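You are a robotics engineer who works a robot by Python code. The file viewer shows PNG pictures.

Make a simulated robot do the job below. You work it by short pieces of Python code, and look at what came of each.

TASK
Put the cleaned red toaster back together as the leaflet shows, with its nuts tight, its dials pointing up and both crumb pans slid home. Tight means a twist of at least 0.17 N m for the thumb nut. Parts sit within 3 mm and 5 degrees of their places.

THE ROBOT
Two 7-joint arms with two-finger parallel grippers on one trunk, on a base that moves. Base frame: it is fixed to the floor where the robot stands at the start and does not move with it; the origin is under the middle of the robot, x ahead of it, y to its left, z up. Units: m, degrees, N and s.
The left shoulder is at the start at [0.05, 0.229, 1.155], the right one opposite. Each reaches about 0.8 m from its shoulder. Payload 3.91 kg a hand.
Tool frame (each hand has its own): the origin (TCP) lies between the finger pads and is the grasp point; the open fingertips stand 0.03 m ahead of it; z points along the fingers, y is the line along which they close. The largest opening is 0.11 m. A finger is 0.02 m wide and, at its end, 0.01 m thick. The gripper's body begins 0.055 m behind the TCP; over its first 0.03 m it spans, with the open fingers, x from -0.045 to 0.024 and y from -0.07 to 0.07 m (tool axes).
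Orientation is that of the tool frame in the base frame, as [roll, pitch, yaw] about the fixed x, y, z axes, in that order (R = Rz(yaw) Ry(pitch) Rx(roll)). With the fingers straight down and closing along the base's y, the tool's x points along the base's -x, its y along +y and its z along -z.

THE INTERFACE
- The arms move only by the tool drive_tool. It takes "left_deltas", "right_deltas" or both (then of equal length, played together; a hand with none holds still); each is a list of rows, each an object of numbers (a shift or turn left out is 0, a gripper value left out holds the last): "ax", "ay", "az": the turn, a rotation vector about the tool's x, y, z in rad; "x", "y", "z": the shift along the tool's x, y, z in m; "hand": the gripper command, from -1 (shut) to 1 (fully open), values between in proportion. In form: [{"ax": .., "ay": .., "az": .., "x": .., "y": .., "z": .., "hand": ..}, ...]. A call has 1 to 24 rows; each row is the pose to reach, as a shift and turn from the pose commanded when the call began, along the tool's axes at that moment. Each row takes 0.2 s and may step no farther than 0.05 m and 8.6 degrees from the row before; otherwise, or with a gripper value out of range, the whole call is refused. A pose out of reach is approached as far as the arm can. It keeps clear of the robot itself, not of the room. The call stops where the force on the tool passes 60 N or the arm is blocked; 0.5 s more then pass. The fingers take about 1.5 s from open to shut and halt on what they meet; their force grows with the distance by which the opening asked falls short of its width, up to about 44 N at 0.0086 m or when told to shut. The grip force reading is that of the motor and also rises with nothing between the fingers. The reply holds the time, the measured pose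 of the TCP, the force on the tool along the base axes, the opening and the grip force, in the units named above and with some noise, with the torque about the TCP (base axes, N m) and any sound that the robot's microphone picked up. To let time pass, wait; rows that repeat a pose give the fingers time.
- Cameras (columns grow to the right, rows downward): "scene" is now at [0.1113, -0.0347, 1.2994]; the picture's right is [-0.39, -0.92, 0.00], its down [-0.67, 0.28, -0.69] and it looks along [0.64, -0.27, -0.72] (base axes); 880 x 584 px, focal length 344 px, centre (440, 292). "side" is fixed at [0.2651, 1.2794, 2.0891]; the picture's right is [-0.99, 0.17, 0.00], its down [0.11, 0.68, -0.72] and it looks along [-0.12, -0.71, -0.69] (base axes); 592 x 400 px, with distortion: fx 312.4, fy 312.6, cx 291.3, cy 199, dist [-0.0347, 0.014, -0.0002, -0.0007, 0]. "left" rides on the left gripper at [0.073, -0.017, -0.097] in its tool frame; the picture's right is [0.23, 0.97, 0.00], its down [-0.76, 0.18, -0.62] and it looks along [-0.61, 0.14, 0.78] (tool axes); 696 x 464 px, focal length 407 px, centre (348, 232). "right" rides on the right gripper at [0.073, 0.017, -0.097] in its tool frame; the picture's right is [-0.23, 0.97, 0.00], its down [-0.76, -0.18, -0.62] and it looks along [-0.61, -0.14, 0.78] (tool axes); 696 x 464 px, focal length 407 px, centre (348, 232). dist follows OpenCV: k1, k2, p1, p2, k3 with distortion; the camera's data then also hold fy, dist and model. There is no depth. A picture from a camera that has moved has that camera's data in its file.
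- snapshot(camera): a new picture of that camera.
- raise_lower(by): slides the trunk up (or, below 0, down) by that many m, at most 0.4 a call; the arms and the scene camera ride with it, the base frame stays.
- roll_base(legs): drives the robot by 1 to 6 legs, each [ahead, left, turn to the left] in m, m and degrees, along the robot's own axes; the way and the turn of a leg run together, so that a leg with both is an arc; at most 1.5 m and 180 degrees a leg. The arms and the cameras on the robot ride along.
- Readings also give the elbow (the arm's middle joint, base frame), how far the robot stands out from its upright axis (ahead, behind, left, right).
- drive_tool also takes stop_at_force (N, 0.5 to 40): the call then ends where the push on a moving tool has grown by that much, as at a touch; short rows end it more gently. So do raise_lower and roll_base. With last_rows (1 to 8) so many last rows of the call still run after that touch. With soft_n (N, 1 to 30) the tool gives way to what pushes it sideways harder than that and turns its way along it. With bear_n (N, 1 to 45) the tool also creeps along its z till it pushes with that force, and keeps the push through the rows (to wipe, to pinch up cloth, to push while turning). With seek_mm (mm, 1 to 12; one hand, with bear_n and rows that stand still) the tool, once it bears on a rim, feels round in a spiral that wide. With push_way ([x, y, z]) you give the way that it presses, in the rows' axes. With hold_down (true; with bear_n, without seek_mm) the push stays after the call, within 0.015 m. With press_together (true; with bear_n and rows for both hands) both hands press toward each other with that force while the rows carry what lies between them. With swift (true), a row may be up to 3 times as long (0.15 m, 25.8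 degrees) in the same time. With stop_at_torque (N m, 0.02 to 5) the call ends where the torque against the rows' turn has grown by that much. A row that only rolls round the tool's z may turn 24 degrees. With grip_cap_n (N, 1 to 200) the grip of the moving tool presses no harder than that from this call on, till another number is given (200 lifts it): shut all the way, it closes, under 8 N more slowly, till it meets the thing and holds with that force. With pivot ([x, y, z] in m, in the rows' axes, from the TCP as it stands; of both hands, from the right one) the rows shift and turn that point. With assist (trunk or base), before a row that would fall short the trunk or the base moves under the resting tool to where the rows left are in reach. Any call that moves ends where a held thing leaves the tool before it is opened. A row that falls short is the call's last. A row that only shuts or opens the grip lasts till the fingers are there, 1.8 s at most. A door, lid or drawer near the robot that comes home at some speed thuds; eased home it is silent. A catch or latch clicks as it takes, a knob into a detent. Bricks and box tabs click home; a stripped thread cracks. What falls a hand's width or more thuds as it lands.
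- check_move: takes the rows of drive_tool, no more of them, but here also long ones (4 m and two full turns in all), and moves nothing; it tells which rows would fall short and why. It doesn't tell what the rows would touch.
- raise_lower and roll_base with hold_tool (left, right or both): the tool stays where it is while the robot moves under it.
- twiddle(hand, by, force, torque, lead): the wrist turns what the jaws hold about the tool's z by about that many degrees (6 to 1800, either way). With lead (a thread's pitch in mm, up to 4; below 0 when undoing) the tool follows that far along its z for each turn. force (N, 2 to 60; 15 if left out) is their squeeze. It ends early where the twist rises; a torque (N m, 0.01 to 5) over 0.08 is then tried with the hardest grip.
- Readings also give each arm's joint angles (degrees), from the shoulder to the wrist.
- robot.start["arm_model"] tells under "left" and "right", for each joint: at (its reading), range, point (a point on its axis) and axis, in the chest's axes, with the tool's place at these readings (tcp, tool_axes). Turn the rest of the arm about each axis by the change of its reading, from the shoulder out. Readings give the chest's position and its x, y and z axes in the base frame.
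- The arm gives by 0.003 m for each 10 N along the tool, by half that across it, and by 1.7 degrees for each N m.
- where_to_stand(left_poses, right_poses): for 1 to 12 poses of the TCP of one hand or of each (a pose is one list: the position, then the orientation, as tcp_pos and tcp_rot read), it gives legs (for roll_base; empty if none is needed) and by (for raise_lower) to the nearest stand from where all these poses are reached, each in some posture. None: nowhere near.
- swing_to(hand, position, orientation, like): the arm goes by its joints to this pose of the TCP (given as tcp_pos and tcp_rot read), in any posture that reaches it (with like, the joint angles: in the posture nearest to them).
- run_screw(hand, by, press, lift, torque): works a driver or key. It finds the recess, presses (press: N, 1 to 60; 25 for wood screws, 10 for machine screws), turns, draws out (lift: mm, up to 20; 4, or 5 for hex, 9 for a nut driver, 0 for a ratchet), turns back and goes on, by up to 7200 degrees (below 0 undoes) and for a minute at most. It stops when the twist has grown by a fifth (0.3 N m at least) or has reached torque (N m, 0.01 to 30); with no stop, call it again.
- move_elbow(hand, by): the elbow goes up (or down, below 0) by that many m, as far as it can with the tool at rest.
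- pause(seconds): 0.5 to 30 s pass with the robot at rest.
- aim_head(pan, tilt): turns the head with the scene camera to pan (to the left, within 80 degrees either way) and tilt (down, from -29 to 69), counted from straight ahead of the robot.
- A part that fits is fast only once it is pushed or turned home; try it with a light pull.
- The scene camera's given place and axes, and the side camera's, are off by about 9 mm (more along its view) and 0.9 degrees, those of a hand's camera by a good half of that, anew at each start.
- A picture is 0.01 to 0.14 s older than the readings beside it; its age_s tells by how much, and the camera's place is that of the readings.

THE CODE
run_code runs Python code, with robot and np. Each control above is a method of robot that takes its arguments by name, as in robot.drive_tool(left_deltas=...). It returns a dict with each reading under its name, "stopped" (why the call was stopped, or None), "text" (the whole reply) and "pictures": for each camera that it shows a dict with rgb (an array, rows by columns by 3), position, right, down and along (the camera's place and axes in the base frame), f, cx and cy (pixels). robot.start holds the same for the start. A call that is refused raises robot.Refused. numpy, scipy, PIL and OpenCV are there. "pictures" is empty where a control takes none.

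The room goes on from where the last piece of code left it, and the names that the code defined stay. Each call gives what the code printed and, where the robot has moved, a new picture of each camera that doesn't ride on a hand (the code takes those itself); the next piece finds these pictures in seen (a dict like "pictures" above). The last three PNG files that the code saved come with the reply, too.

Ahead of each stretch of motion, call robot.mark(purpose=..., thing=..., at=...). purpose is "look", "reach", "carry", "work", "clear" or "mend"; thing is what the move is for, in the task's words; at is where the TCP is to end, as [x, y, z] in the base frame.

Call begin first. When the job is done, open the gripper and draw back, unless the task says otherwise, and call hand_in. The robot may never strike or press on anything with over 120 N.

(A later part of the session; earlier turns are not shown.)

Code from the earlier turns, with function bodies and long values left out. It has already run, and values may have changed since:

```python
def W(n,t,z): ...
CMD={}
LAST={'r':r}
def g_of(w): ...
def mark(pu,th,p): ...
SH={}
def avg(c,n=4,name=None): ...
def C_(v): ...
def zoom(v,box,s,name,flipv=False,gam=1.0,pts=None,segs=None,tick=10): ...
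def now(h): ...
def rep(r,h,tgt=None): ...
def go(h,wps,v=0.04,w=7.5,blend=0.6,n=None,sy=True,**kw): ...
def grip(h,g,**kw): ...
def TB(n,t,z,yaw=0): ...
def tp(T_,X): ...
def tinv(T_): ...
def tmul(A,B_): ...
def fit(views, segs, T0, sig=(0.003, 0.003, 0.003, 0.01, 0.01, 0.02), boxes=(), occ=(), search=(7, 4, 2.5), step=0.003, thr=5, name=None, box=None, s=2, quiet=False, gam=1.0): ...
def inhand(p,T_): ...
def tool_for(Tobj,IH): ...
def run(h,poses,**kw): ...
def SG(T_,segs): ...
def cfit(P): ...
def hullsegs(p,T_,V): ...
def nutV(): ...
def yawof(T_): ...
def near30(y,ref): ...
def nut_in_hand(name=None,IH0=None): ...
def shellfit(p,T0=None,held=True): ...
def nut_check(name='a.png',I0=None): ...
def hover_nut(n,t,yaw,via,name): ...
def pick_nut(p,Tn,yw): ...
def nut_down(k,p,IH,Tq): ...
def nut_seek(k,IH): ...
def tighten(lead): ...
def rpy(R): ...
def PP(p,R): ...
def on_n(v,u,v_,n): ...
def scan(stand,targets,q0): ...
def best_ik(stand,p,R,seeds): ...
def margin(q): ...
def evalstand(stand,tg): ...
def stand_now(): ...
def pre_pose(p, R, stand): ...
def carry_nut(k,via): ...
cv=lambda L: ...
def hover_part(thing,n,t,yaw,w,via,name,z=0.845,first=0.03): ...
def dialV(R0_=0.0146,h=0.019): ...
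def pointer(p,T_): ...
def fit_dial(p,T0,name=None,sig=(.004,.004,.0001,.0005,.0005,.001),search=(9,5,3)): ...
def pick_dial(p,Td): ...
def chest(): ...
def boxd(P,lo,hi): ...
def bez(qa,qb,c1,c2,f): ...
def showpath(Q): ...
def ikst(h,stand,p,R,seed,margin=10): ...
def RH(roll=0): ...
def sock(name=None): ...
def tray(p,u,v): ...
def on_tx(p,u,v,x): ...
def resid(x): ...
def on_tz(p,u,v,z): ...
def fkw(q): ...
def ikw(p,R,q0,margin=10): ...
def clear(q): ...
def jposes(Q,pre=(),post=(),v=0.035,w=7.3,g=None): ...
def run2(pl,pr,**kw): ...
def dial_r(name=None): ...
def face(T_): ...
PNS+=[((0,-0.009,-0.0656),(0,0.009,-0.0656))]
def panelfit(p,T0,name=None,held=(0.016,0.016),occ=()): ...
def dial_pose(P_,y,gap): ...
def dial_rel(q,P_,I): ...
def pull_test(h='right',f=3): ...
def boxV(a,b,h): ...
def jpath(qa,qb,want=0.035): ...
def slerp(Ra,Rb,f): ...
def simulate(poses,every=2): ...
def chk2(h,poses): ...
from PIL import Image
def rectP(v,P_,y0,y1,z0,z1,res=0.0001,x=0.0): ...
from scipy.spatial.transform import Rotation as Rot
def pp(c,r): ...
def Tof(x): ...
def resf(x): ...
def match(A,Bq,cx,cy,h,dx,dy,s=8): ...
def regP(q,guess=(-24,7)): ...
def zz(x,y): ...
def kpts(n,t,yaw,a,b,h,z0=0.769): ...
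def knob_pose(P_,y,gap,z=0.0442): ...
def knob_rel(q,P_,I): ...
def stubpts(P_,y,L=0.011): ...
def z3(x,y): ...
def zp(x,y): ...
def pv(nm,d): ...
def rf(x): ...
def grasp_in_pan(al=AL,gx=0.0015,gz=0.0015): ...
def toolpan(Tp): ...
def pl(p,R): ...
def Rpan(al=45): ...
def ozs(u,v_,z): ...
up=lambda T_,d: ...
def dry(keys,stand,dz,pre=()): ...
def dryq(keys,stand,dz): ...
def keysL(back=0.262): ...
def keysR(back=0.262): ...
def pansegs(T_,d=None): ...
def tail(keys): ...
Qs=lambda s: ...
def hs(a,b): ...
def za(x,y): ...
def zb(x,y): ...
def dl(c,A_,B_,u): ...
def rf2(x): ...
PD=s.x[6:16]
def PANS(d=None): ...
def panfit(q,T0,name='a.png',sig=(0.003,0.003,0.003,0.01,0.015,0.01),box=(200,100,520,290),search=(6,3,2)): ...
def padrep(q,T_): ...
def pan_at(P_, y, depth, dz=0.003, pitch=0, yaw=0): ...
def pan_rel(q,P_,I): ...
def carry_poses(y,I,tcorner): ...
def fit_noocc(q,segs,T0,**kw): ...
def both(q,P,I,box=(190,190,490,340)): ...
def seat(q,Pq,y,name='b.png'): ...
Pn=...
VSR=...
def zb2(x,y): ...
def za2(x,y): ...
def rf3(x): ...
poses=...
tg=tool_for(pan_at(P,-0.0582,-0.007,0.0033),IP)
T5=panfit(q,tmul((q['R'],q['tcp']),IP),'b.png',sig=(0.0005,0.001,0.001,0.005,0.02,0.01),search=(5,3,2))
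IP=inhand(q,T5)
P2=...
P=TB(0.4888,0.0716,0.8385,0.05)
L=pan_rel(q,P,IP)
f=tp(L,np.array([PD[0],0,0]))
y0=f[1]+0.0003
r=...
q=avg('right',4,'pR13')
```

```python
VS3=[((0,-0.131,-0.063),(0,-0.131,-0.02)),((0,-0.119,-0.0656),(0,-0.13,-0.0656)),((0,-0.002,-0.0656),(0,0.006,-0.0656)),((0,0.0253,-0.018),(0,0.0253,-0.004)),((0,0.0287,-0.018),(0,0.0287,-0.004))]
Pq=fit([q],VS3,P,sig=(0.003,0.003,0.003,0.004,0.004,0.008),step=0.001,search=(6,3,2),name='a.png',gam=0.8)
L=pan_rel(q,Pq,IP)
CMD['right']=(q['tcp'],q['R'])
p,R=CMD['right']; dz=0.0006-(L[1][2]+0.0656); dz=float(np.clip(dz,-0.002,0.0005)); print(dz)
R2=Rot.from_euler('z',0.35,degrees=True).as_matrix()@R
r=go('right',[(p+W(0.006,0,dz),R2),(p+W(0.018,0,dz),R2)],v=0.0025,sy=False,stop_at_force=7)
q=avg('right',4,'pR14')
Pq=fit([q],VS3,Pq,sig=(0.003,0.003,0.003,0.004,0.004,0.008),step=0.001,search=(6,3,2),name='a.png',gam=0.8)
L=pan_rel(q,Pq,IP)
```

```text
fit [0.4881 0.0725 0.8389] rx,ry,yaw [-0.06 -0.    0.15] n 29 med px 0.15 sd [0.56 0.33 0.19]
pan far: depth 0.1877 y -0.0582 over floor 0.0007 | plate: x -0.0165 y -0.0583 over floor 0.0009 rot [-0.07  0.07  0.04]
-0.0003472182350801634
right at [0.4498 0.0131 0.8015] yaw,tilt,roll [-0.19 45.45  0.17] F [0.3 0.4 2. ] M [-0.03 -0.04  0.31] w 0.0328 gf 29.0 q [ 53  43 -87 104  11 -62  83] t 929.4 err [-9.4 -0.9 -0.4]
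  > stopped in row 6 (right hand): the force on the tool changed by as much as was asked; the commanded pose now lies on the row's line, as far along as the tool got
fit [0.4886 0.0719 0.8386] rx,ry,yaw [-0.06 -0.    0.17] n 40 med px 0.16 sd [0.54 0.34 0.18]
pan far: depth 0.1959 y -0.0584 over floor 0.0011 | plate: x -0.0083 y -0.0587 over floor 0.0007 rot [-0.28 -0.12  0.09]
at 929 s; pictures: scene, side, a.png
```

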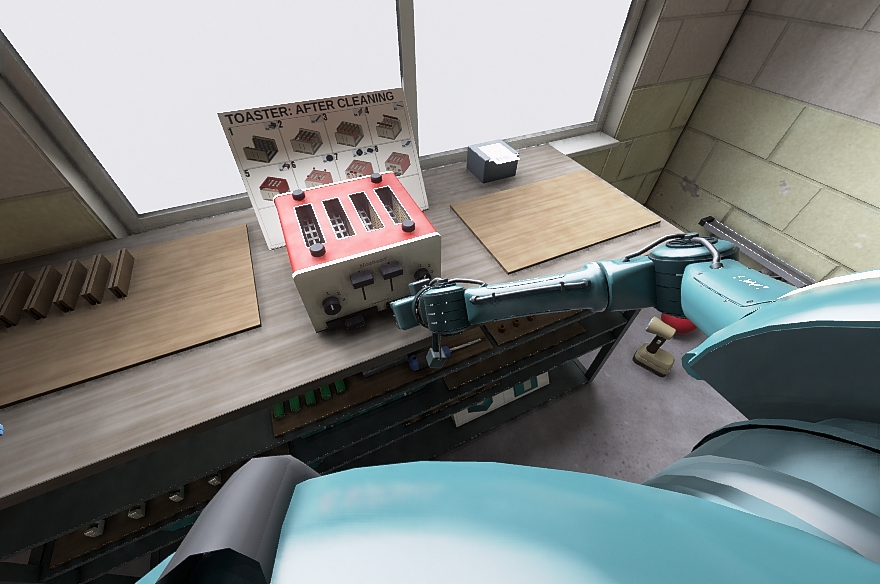

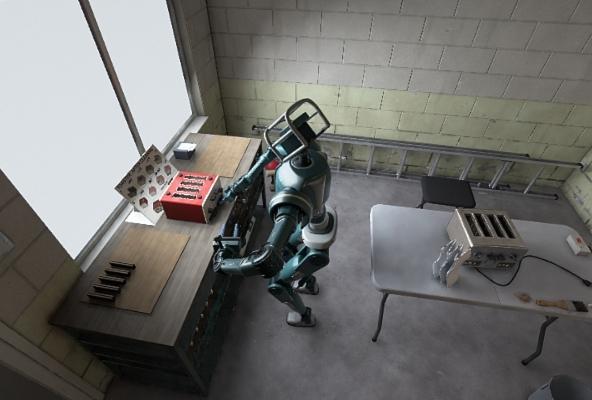

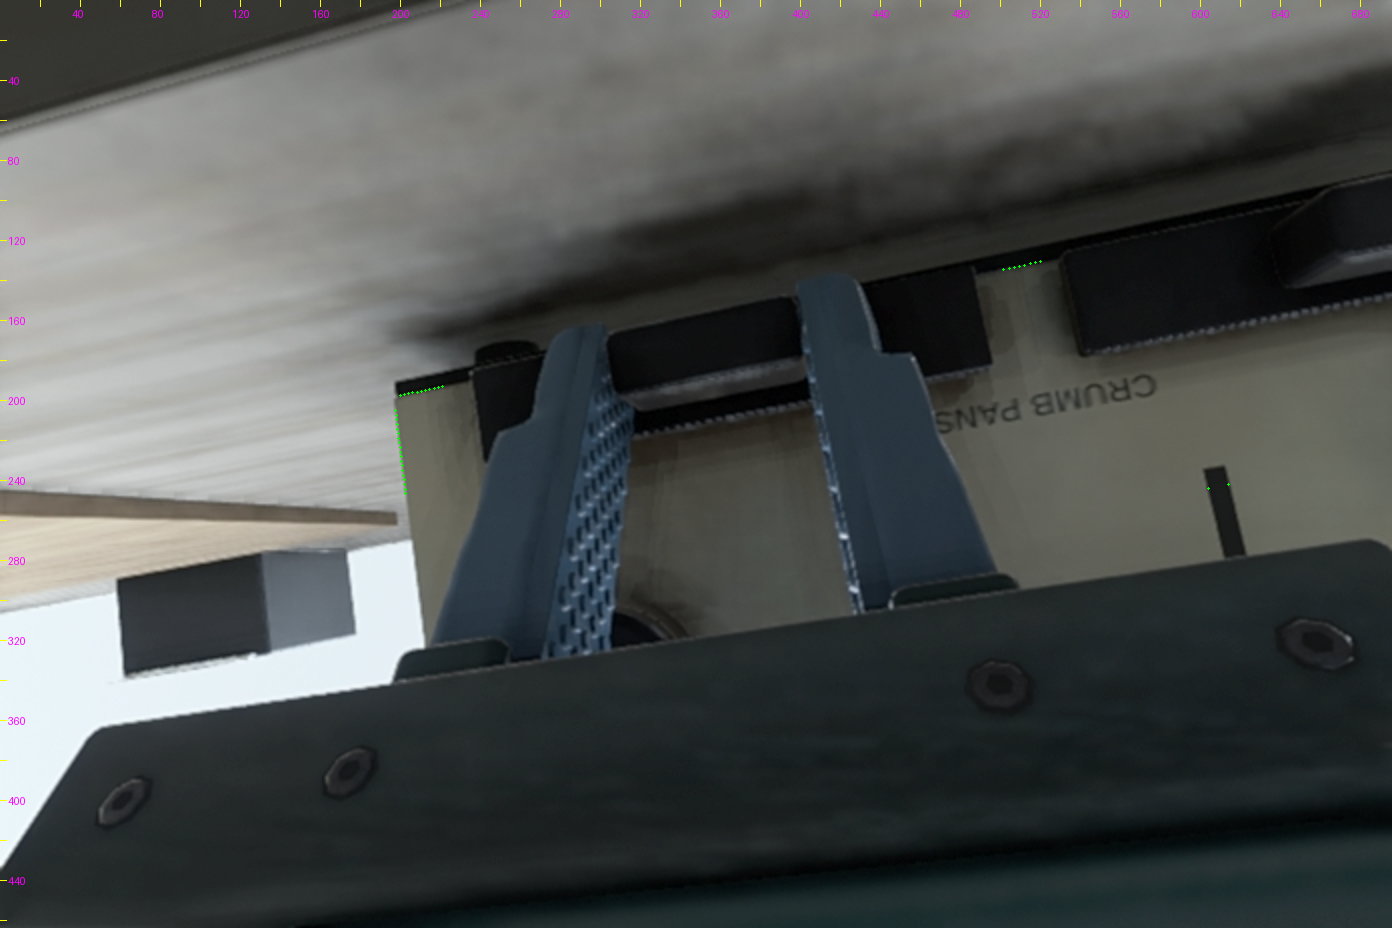

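```python
R=q['R']; way=R.T@W(1,0,0); d=R.T@W(0,0.0005,0.0005)
row={'x':float(d[0]),'y':float(d[1]),'z':float(d[2])}
r=robot.drive_tool(right_deltas=[row]*4,bear_n=5,push_way=[float(x) for x in way]); LAST['r']=r; rep(r,'right'); print(r['text'][:200])
q=avg('right',4,'pR15')
Pq=fit([q],VS3,Pq,sig=(0.003,0.003,0.003,0.004,0.004,0.008),step=0.001,search=(6,3,2),name='a.png',gam=0.8)
L=pan_rel(q,Pq,IP); print(r.get('right_mean force'))
```

```text
right at [0.4541 0.0148 0.8017] yaw,tilt,roll [-0.48 45.29  0.28] F [-2.1  0.5  4.3] M [-0.09 -0.04  0.11] w 0.0328 gf 30.3 q [ 53  43 -87 103  12 -62  82] t 930.5 
clock: 930.5
left_tcp_pos: [0.3781, 0.3383, 1.0413]
left_tcp_rot: [102.7, -89.9, -22.6]
left_force: [1.1, 0.1, 0.1]
left_mean force: [-0.24, -0.05, 0.02]
left_moment: [0.03, 0.0, 0.0]
left_grip_width:
fit [0.4891 0.0726 0.8387] rx,ry,yaw [-0.    0.    0.15] n 44 med px 0.16 sd [0.52 0.34 0.18]
pan far: depth 0.1996 y -0.0583 over floor 0.0006 | plate: x -0.0047 y -0.0579 over floor 0.0007 rot [-0.26  0.03 -0.1 ]
[-1.24, 1.1, 3.65]
at 931 s; pictures: scene, side, a.png
```

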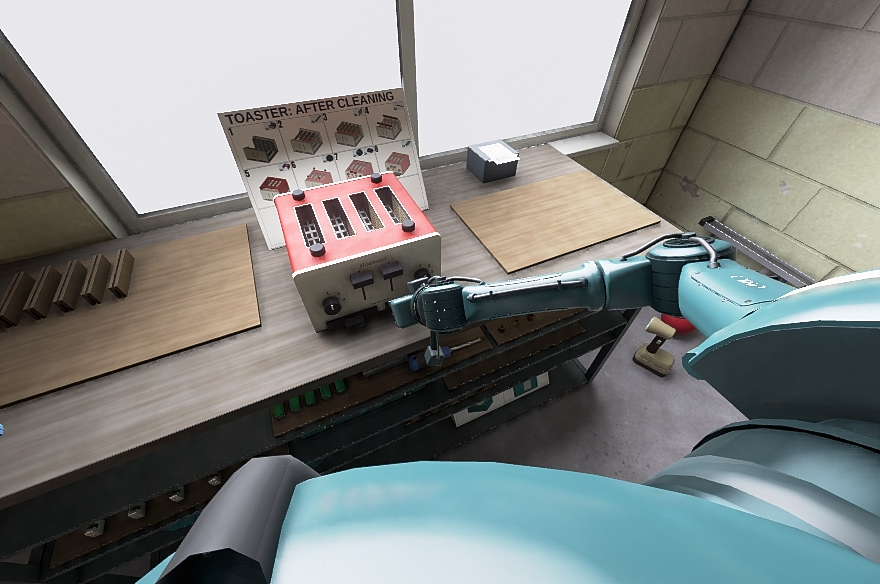

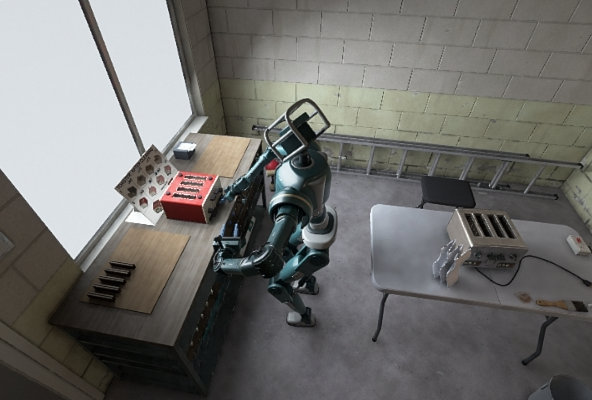

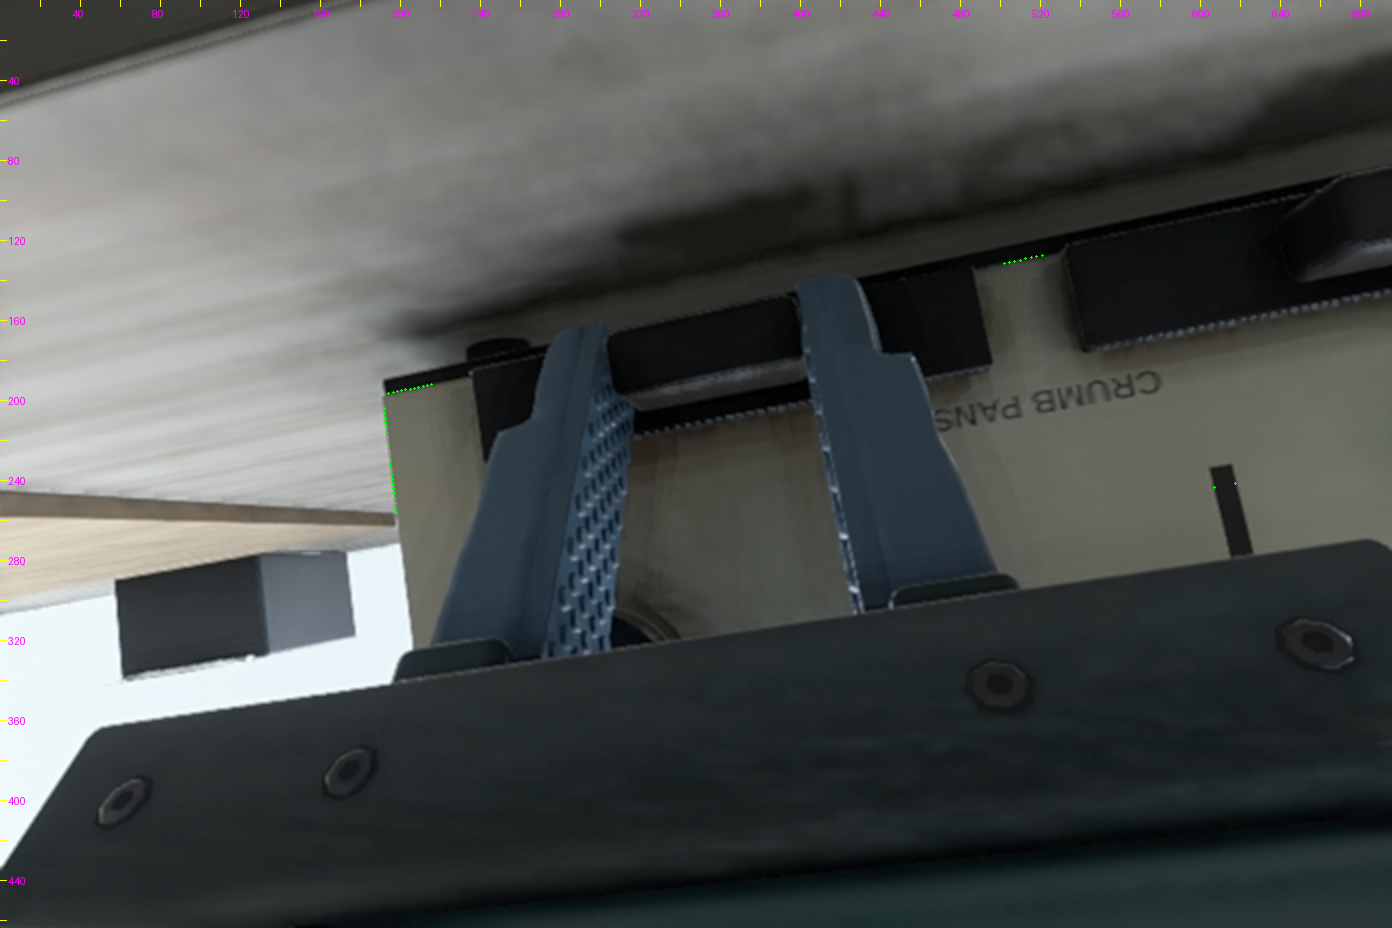

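```python
p,R=now('right'); CMD['right']=(p,R)
pe=W(0.33,0.02,0.845)
mark('clear','crumb pan',pe)
r=grip('right',g_of(0.05))
CMD['right']=now('right')
r=go('right',[(p+W(-0.04,0,0.018),R),(pe,R,g_of(0.07))],v=0.028,sy=False)
q=avg('right',5,'fin'); sc=avg('scene',6,'finsc')
zoom(q,(200,90,696,330),2.8,'a.png',gam=0.7)
zoom(sc,(260,160,460,345),6,'b.png',gam=0.75)
zoom(sc,(210,80,440,215),6,'c.png',gam=1.0)
```

```text
right at [0.4525 0.0146 0.8022] yaw,tilt,roll [-0.39 45.15  0.22] F [-0.1  0.5  0.8] M [ 0.02  0.03 -0.02] w 0.05 gf 0.0 q [ 53  42 -87 103  12 -62  82] t 932.1 
right at [0.3305 0.018  0.8439] yaw,tilt,roll [-0.59 45.63  0.63] F [-0.2 -0.1  0.6] M [-0.01  0.01  0.  ] w 0.0697 gf 0.0 q [ 47  52 -88 131   3 -79  89] t 933.9 err [ 0.5 -2.  -1.1]
at 934 s; pictures: scene, side, a.png, b.png, c.png
```

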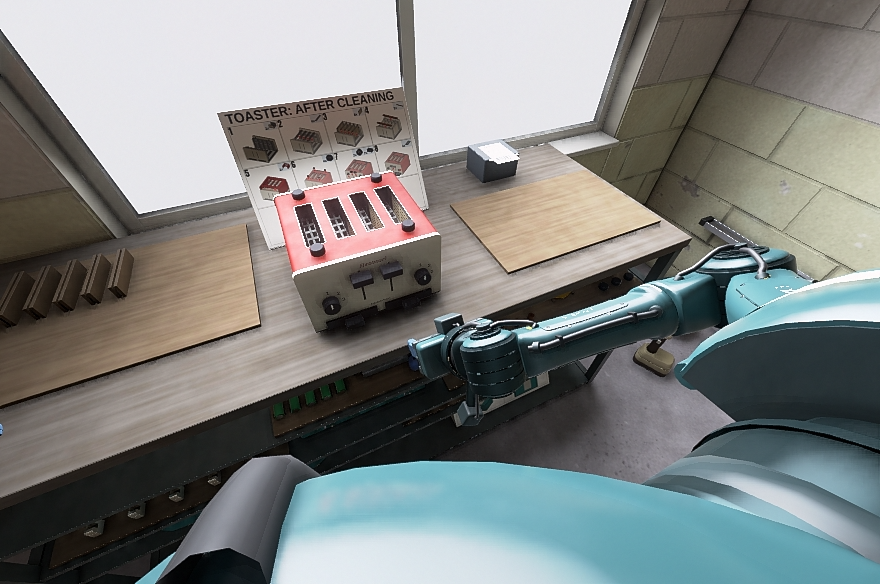

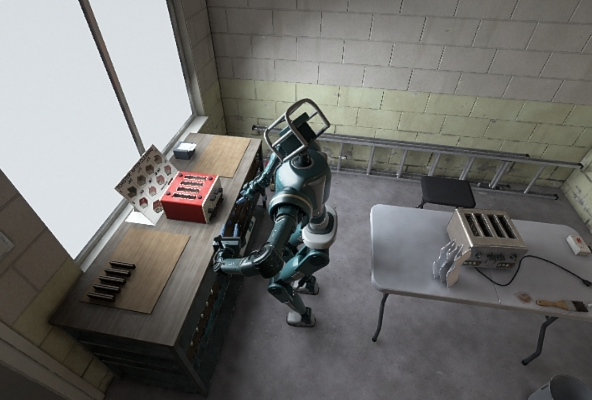

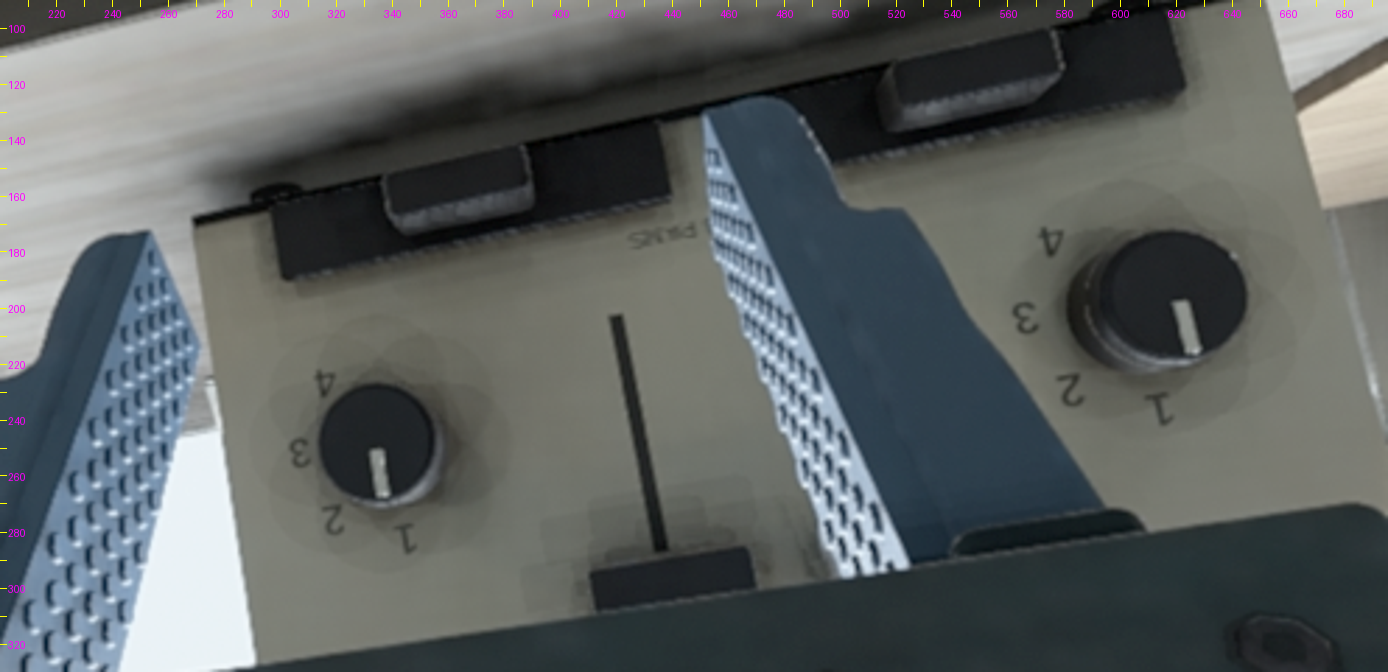

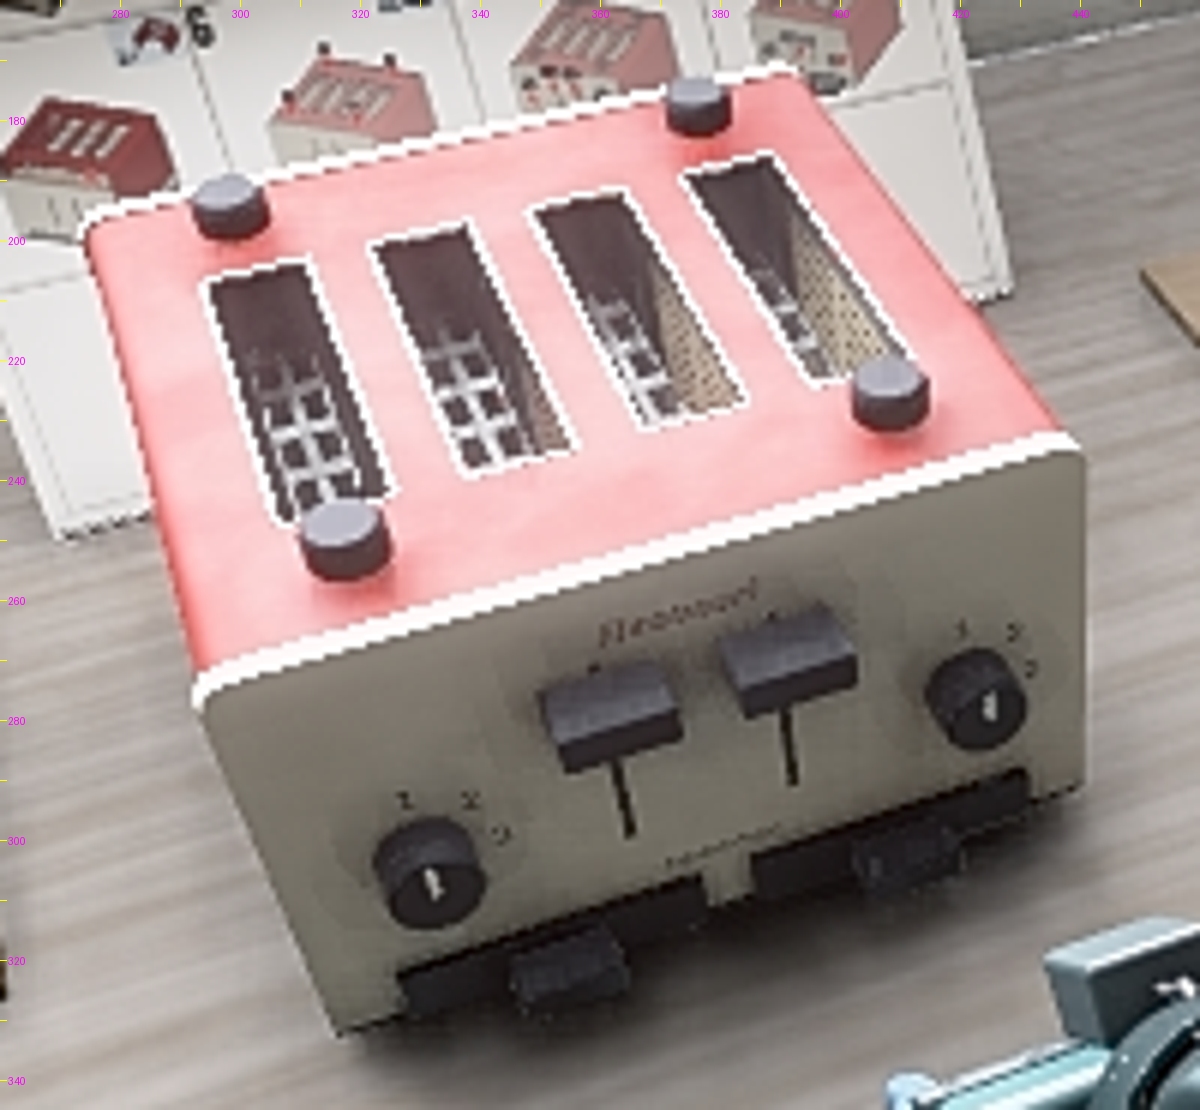

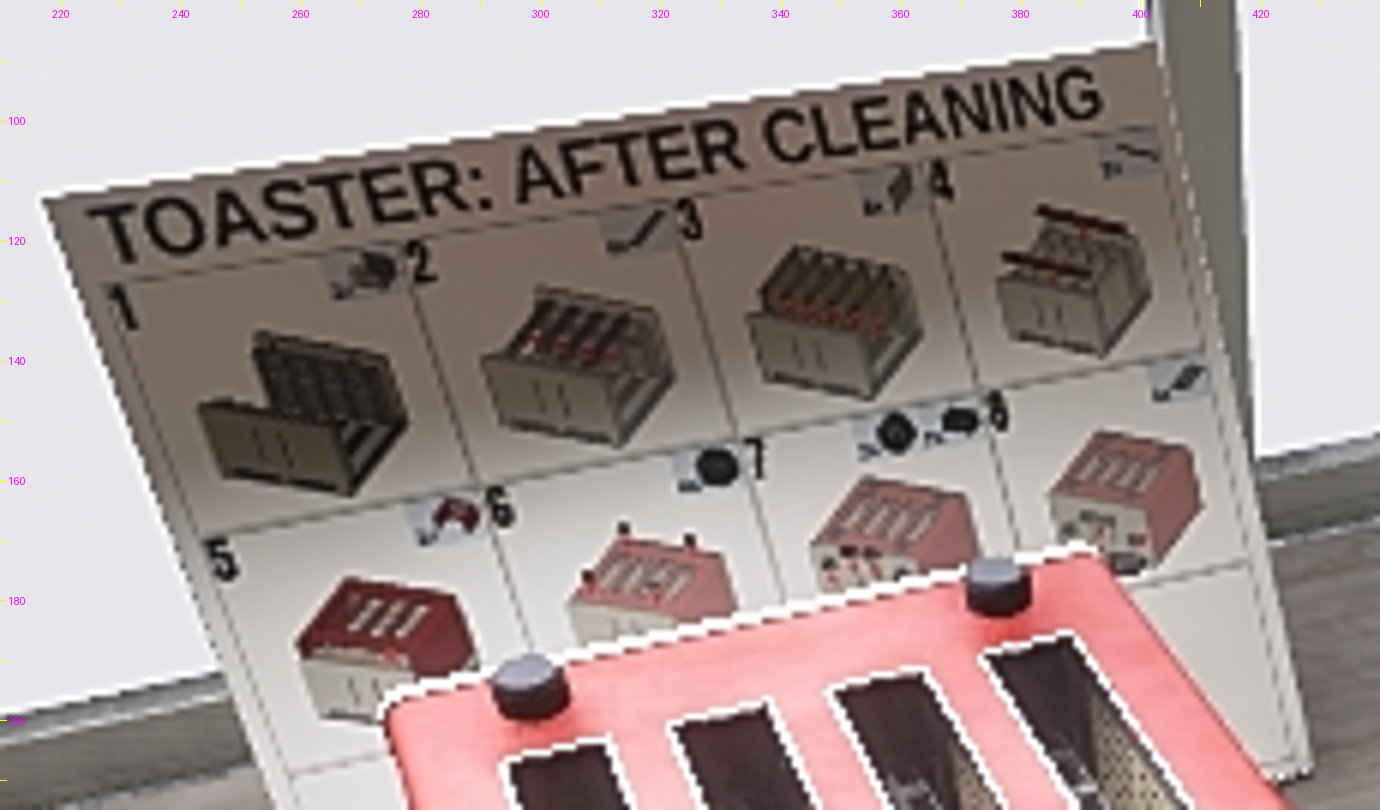

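```python
VF=[((0,-0.131,-0.063),(0,-0.131,0.02)),((0,0.131,-0.063),(0,0.131,0.02)),((0,-0.112,-0.0656),(0,-0.13,-0.0656)),((0,0.112,-0.0656),(0,0.13,-0.0656)),((0,-0.0253,-0.018),(0,-0.0253,0.03)),((0,-0.0287,-0.018),(0,-0.0287,0.03))]
Pf=fit([q],VF,Pq,sig=(0.003,0.003,0.003,0.004,0.004,0.008),step=0.0015,search=(7,3,2),name='a.png',gam=0.7)
for y in (-0.058,0.058):
    T_=fit([q],[s_ for i,s_ in enumerate(PANS()[:8]) if i in (2,3,4,5,6)],pan_at(Pf,y,0.1995,0.0007),sig=(0.004,0.001,0.0005,0.003,0.003,0.005),step=0.001,search=(4,2.5,2),thr=2,quiet=True)
    L=tmul(tinv(Pf),T_); print('pan',y,'gap to panel mm',round((-L[1][0]-0.0047)*1000,1),'y',round(L[1][1],4))
ims=[rectP(q,Pf,y-0.02,y+0.02,-0.02,0.02,res=0.0001,x=-0.0205) for y in (0.0874,-0.0874)]
for im in ims:
    g=im.mean(2); yy,xx=np.mgrid[:g.shape[0],:g.shape[1]]; m=(g>90)&(np.hypot(xx-200,yy-200)<125)
    pts=np.stack([xx[m],yy[m]],1).astype(float); w_,v_=np.linalg.eigh(np.cov(pts.T)); a=v_[:,1]*np.sign(v_[1,1])
    print('pointer deg off vertical',round(np.degrees(np.arctan2(a[0],a[1])),1),'centroid',np.round(pts.mean(0)))
Image.fromarray(np.clip(np.hstack(ims)*1.5,0,255).astype(np.uint8)).save('b.png')
print(LAST['r']['left_grip_width'],LAST['r']['right_grip_width'],LAST['r']['left_force'],LAST['r']['right_force'])
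```

```text
fit [0.4886 0.0714 0.8381] rx,ry,yaw [-0.04 -0.01  0.05] n 153 med px 0.11 sd [0.16 0.05 0.11]
pan -0.058 gap to panel mm 1.5 y -0.0581
pan 0.058 gap to panel mm 0.4 y 0.0582
pointer deg off vertical -0.0 centroid [197. 125.]
pointer deg off vertical -2.0 centroid [207. 126.]
0.0444 0.0697 [1.5, 0.5, -0.7] [-0.2, 0.0, 0.6]
at 934 s; pictures: a.png, b.png
```

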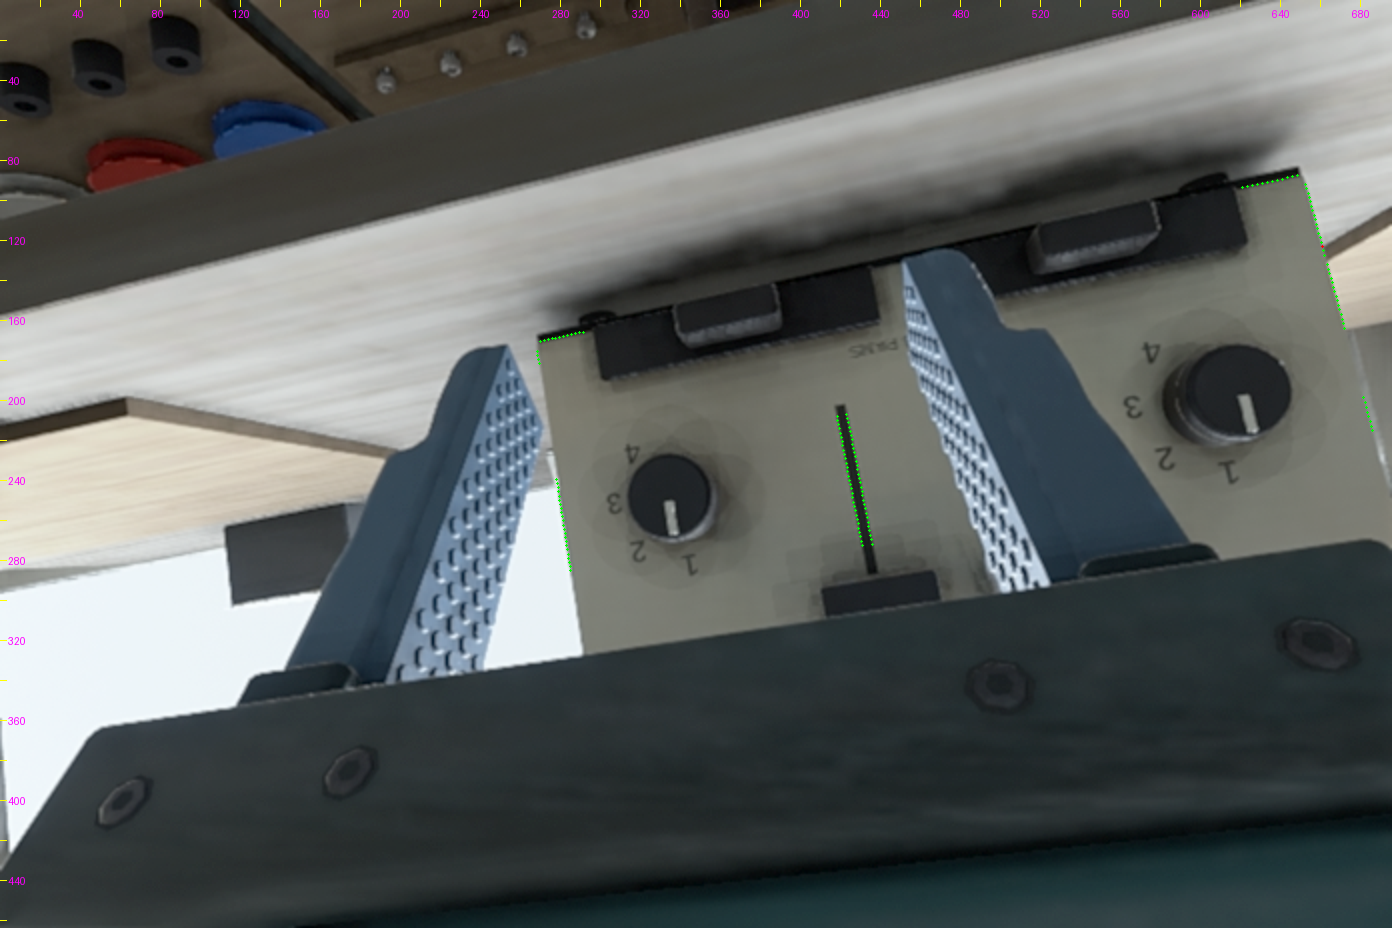

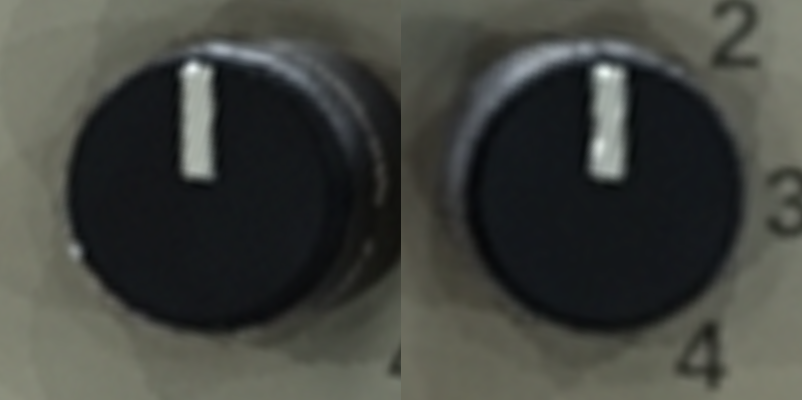

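```python
sc=avg('scene',12,'finsc2')
VSC=[((0,-0.131,-0.06),(0,-0.131,0.065)),((0,0.131,-0.06),(0,0.131,0.065)),((0,-0.111,-0.0656),(0,-0.13,-0.0656)),((0,0.111,-0.0656),(0,0.13,-0.0656)),((0,-0.007,-0.0656),(0,0.007,-0.0656)),((0,-0.118,0.0843),(0,0.118,0.0843))]
Ps=fit([sc],VSC,Pf,sig=(0.001,0.004,0.004,0.006,0.003,0.003),step=0.002,search=(4,2,1.5),thr=3,quiet=True)
def topedge(v,P_,y):
    im=rectP(v,P_,y-0.04,y+0.04,-0.058,-0.036,res=0.0001).mean(2); prof=im.mean(1)
    hi=np.median(prof[:40]); lo=prof[120:].min(); i=np.argmax(prof<(hi+lo)/2); return -0.036-i*1e-4
for nm,v,P_ in (('scene',sc,Ps),('hand',q,Pf)):
    c=tp(tinv(P_),np.array(C_(v)['position'])); sl=(c[2]+0.046)/(-c[0])
    zl,zr=topedge(v,P_,0.058 if nm=='scene' else 0.066),topedge(v,P_,-0.058)
    print(nm,'top edge L %.4f R %.4f'%(zl,zr),'slope',round(sl,2),'right pan further out by mm',round((zl-zr)/sl*1000,1))
Image.fromarray(np.clip(rectP(sc,Ps,-0.135,0.135,-0.1,-0.02,res=0.0002)*2.2,0,255).astype(np.uint8)).save('a.png')
```

```text
scene top edge L -0.0444 R -0.0446 slope 1.14 right pan further out by mm 0.2
hand top edge L -0.0448 R -0.0454 slope 0.25 right pan further out by mm 2.4
at 934 s; pictures: a.png
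```

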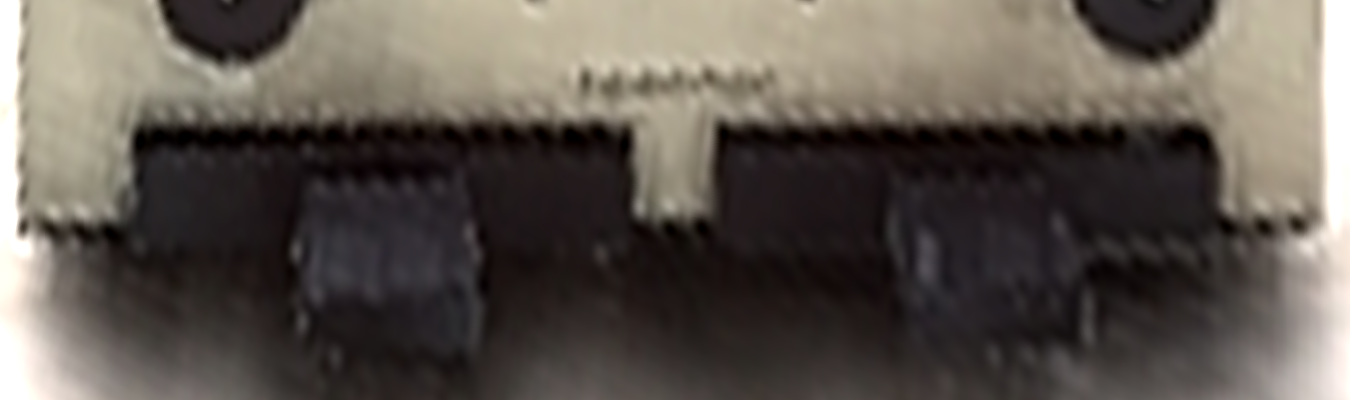

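Request:
hand_in()

```text
Handed in.
```

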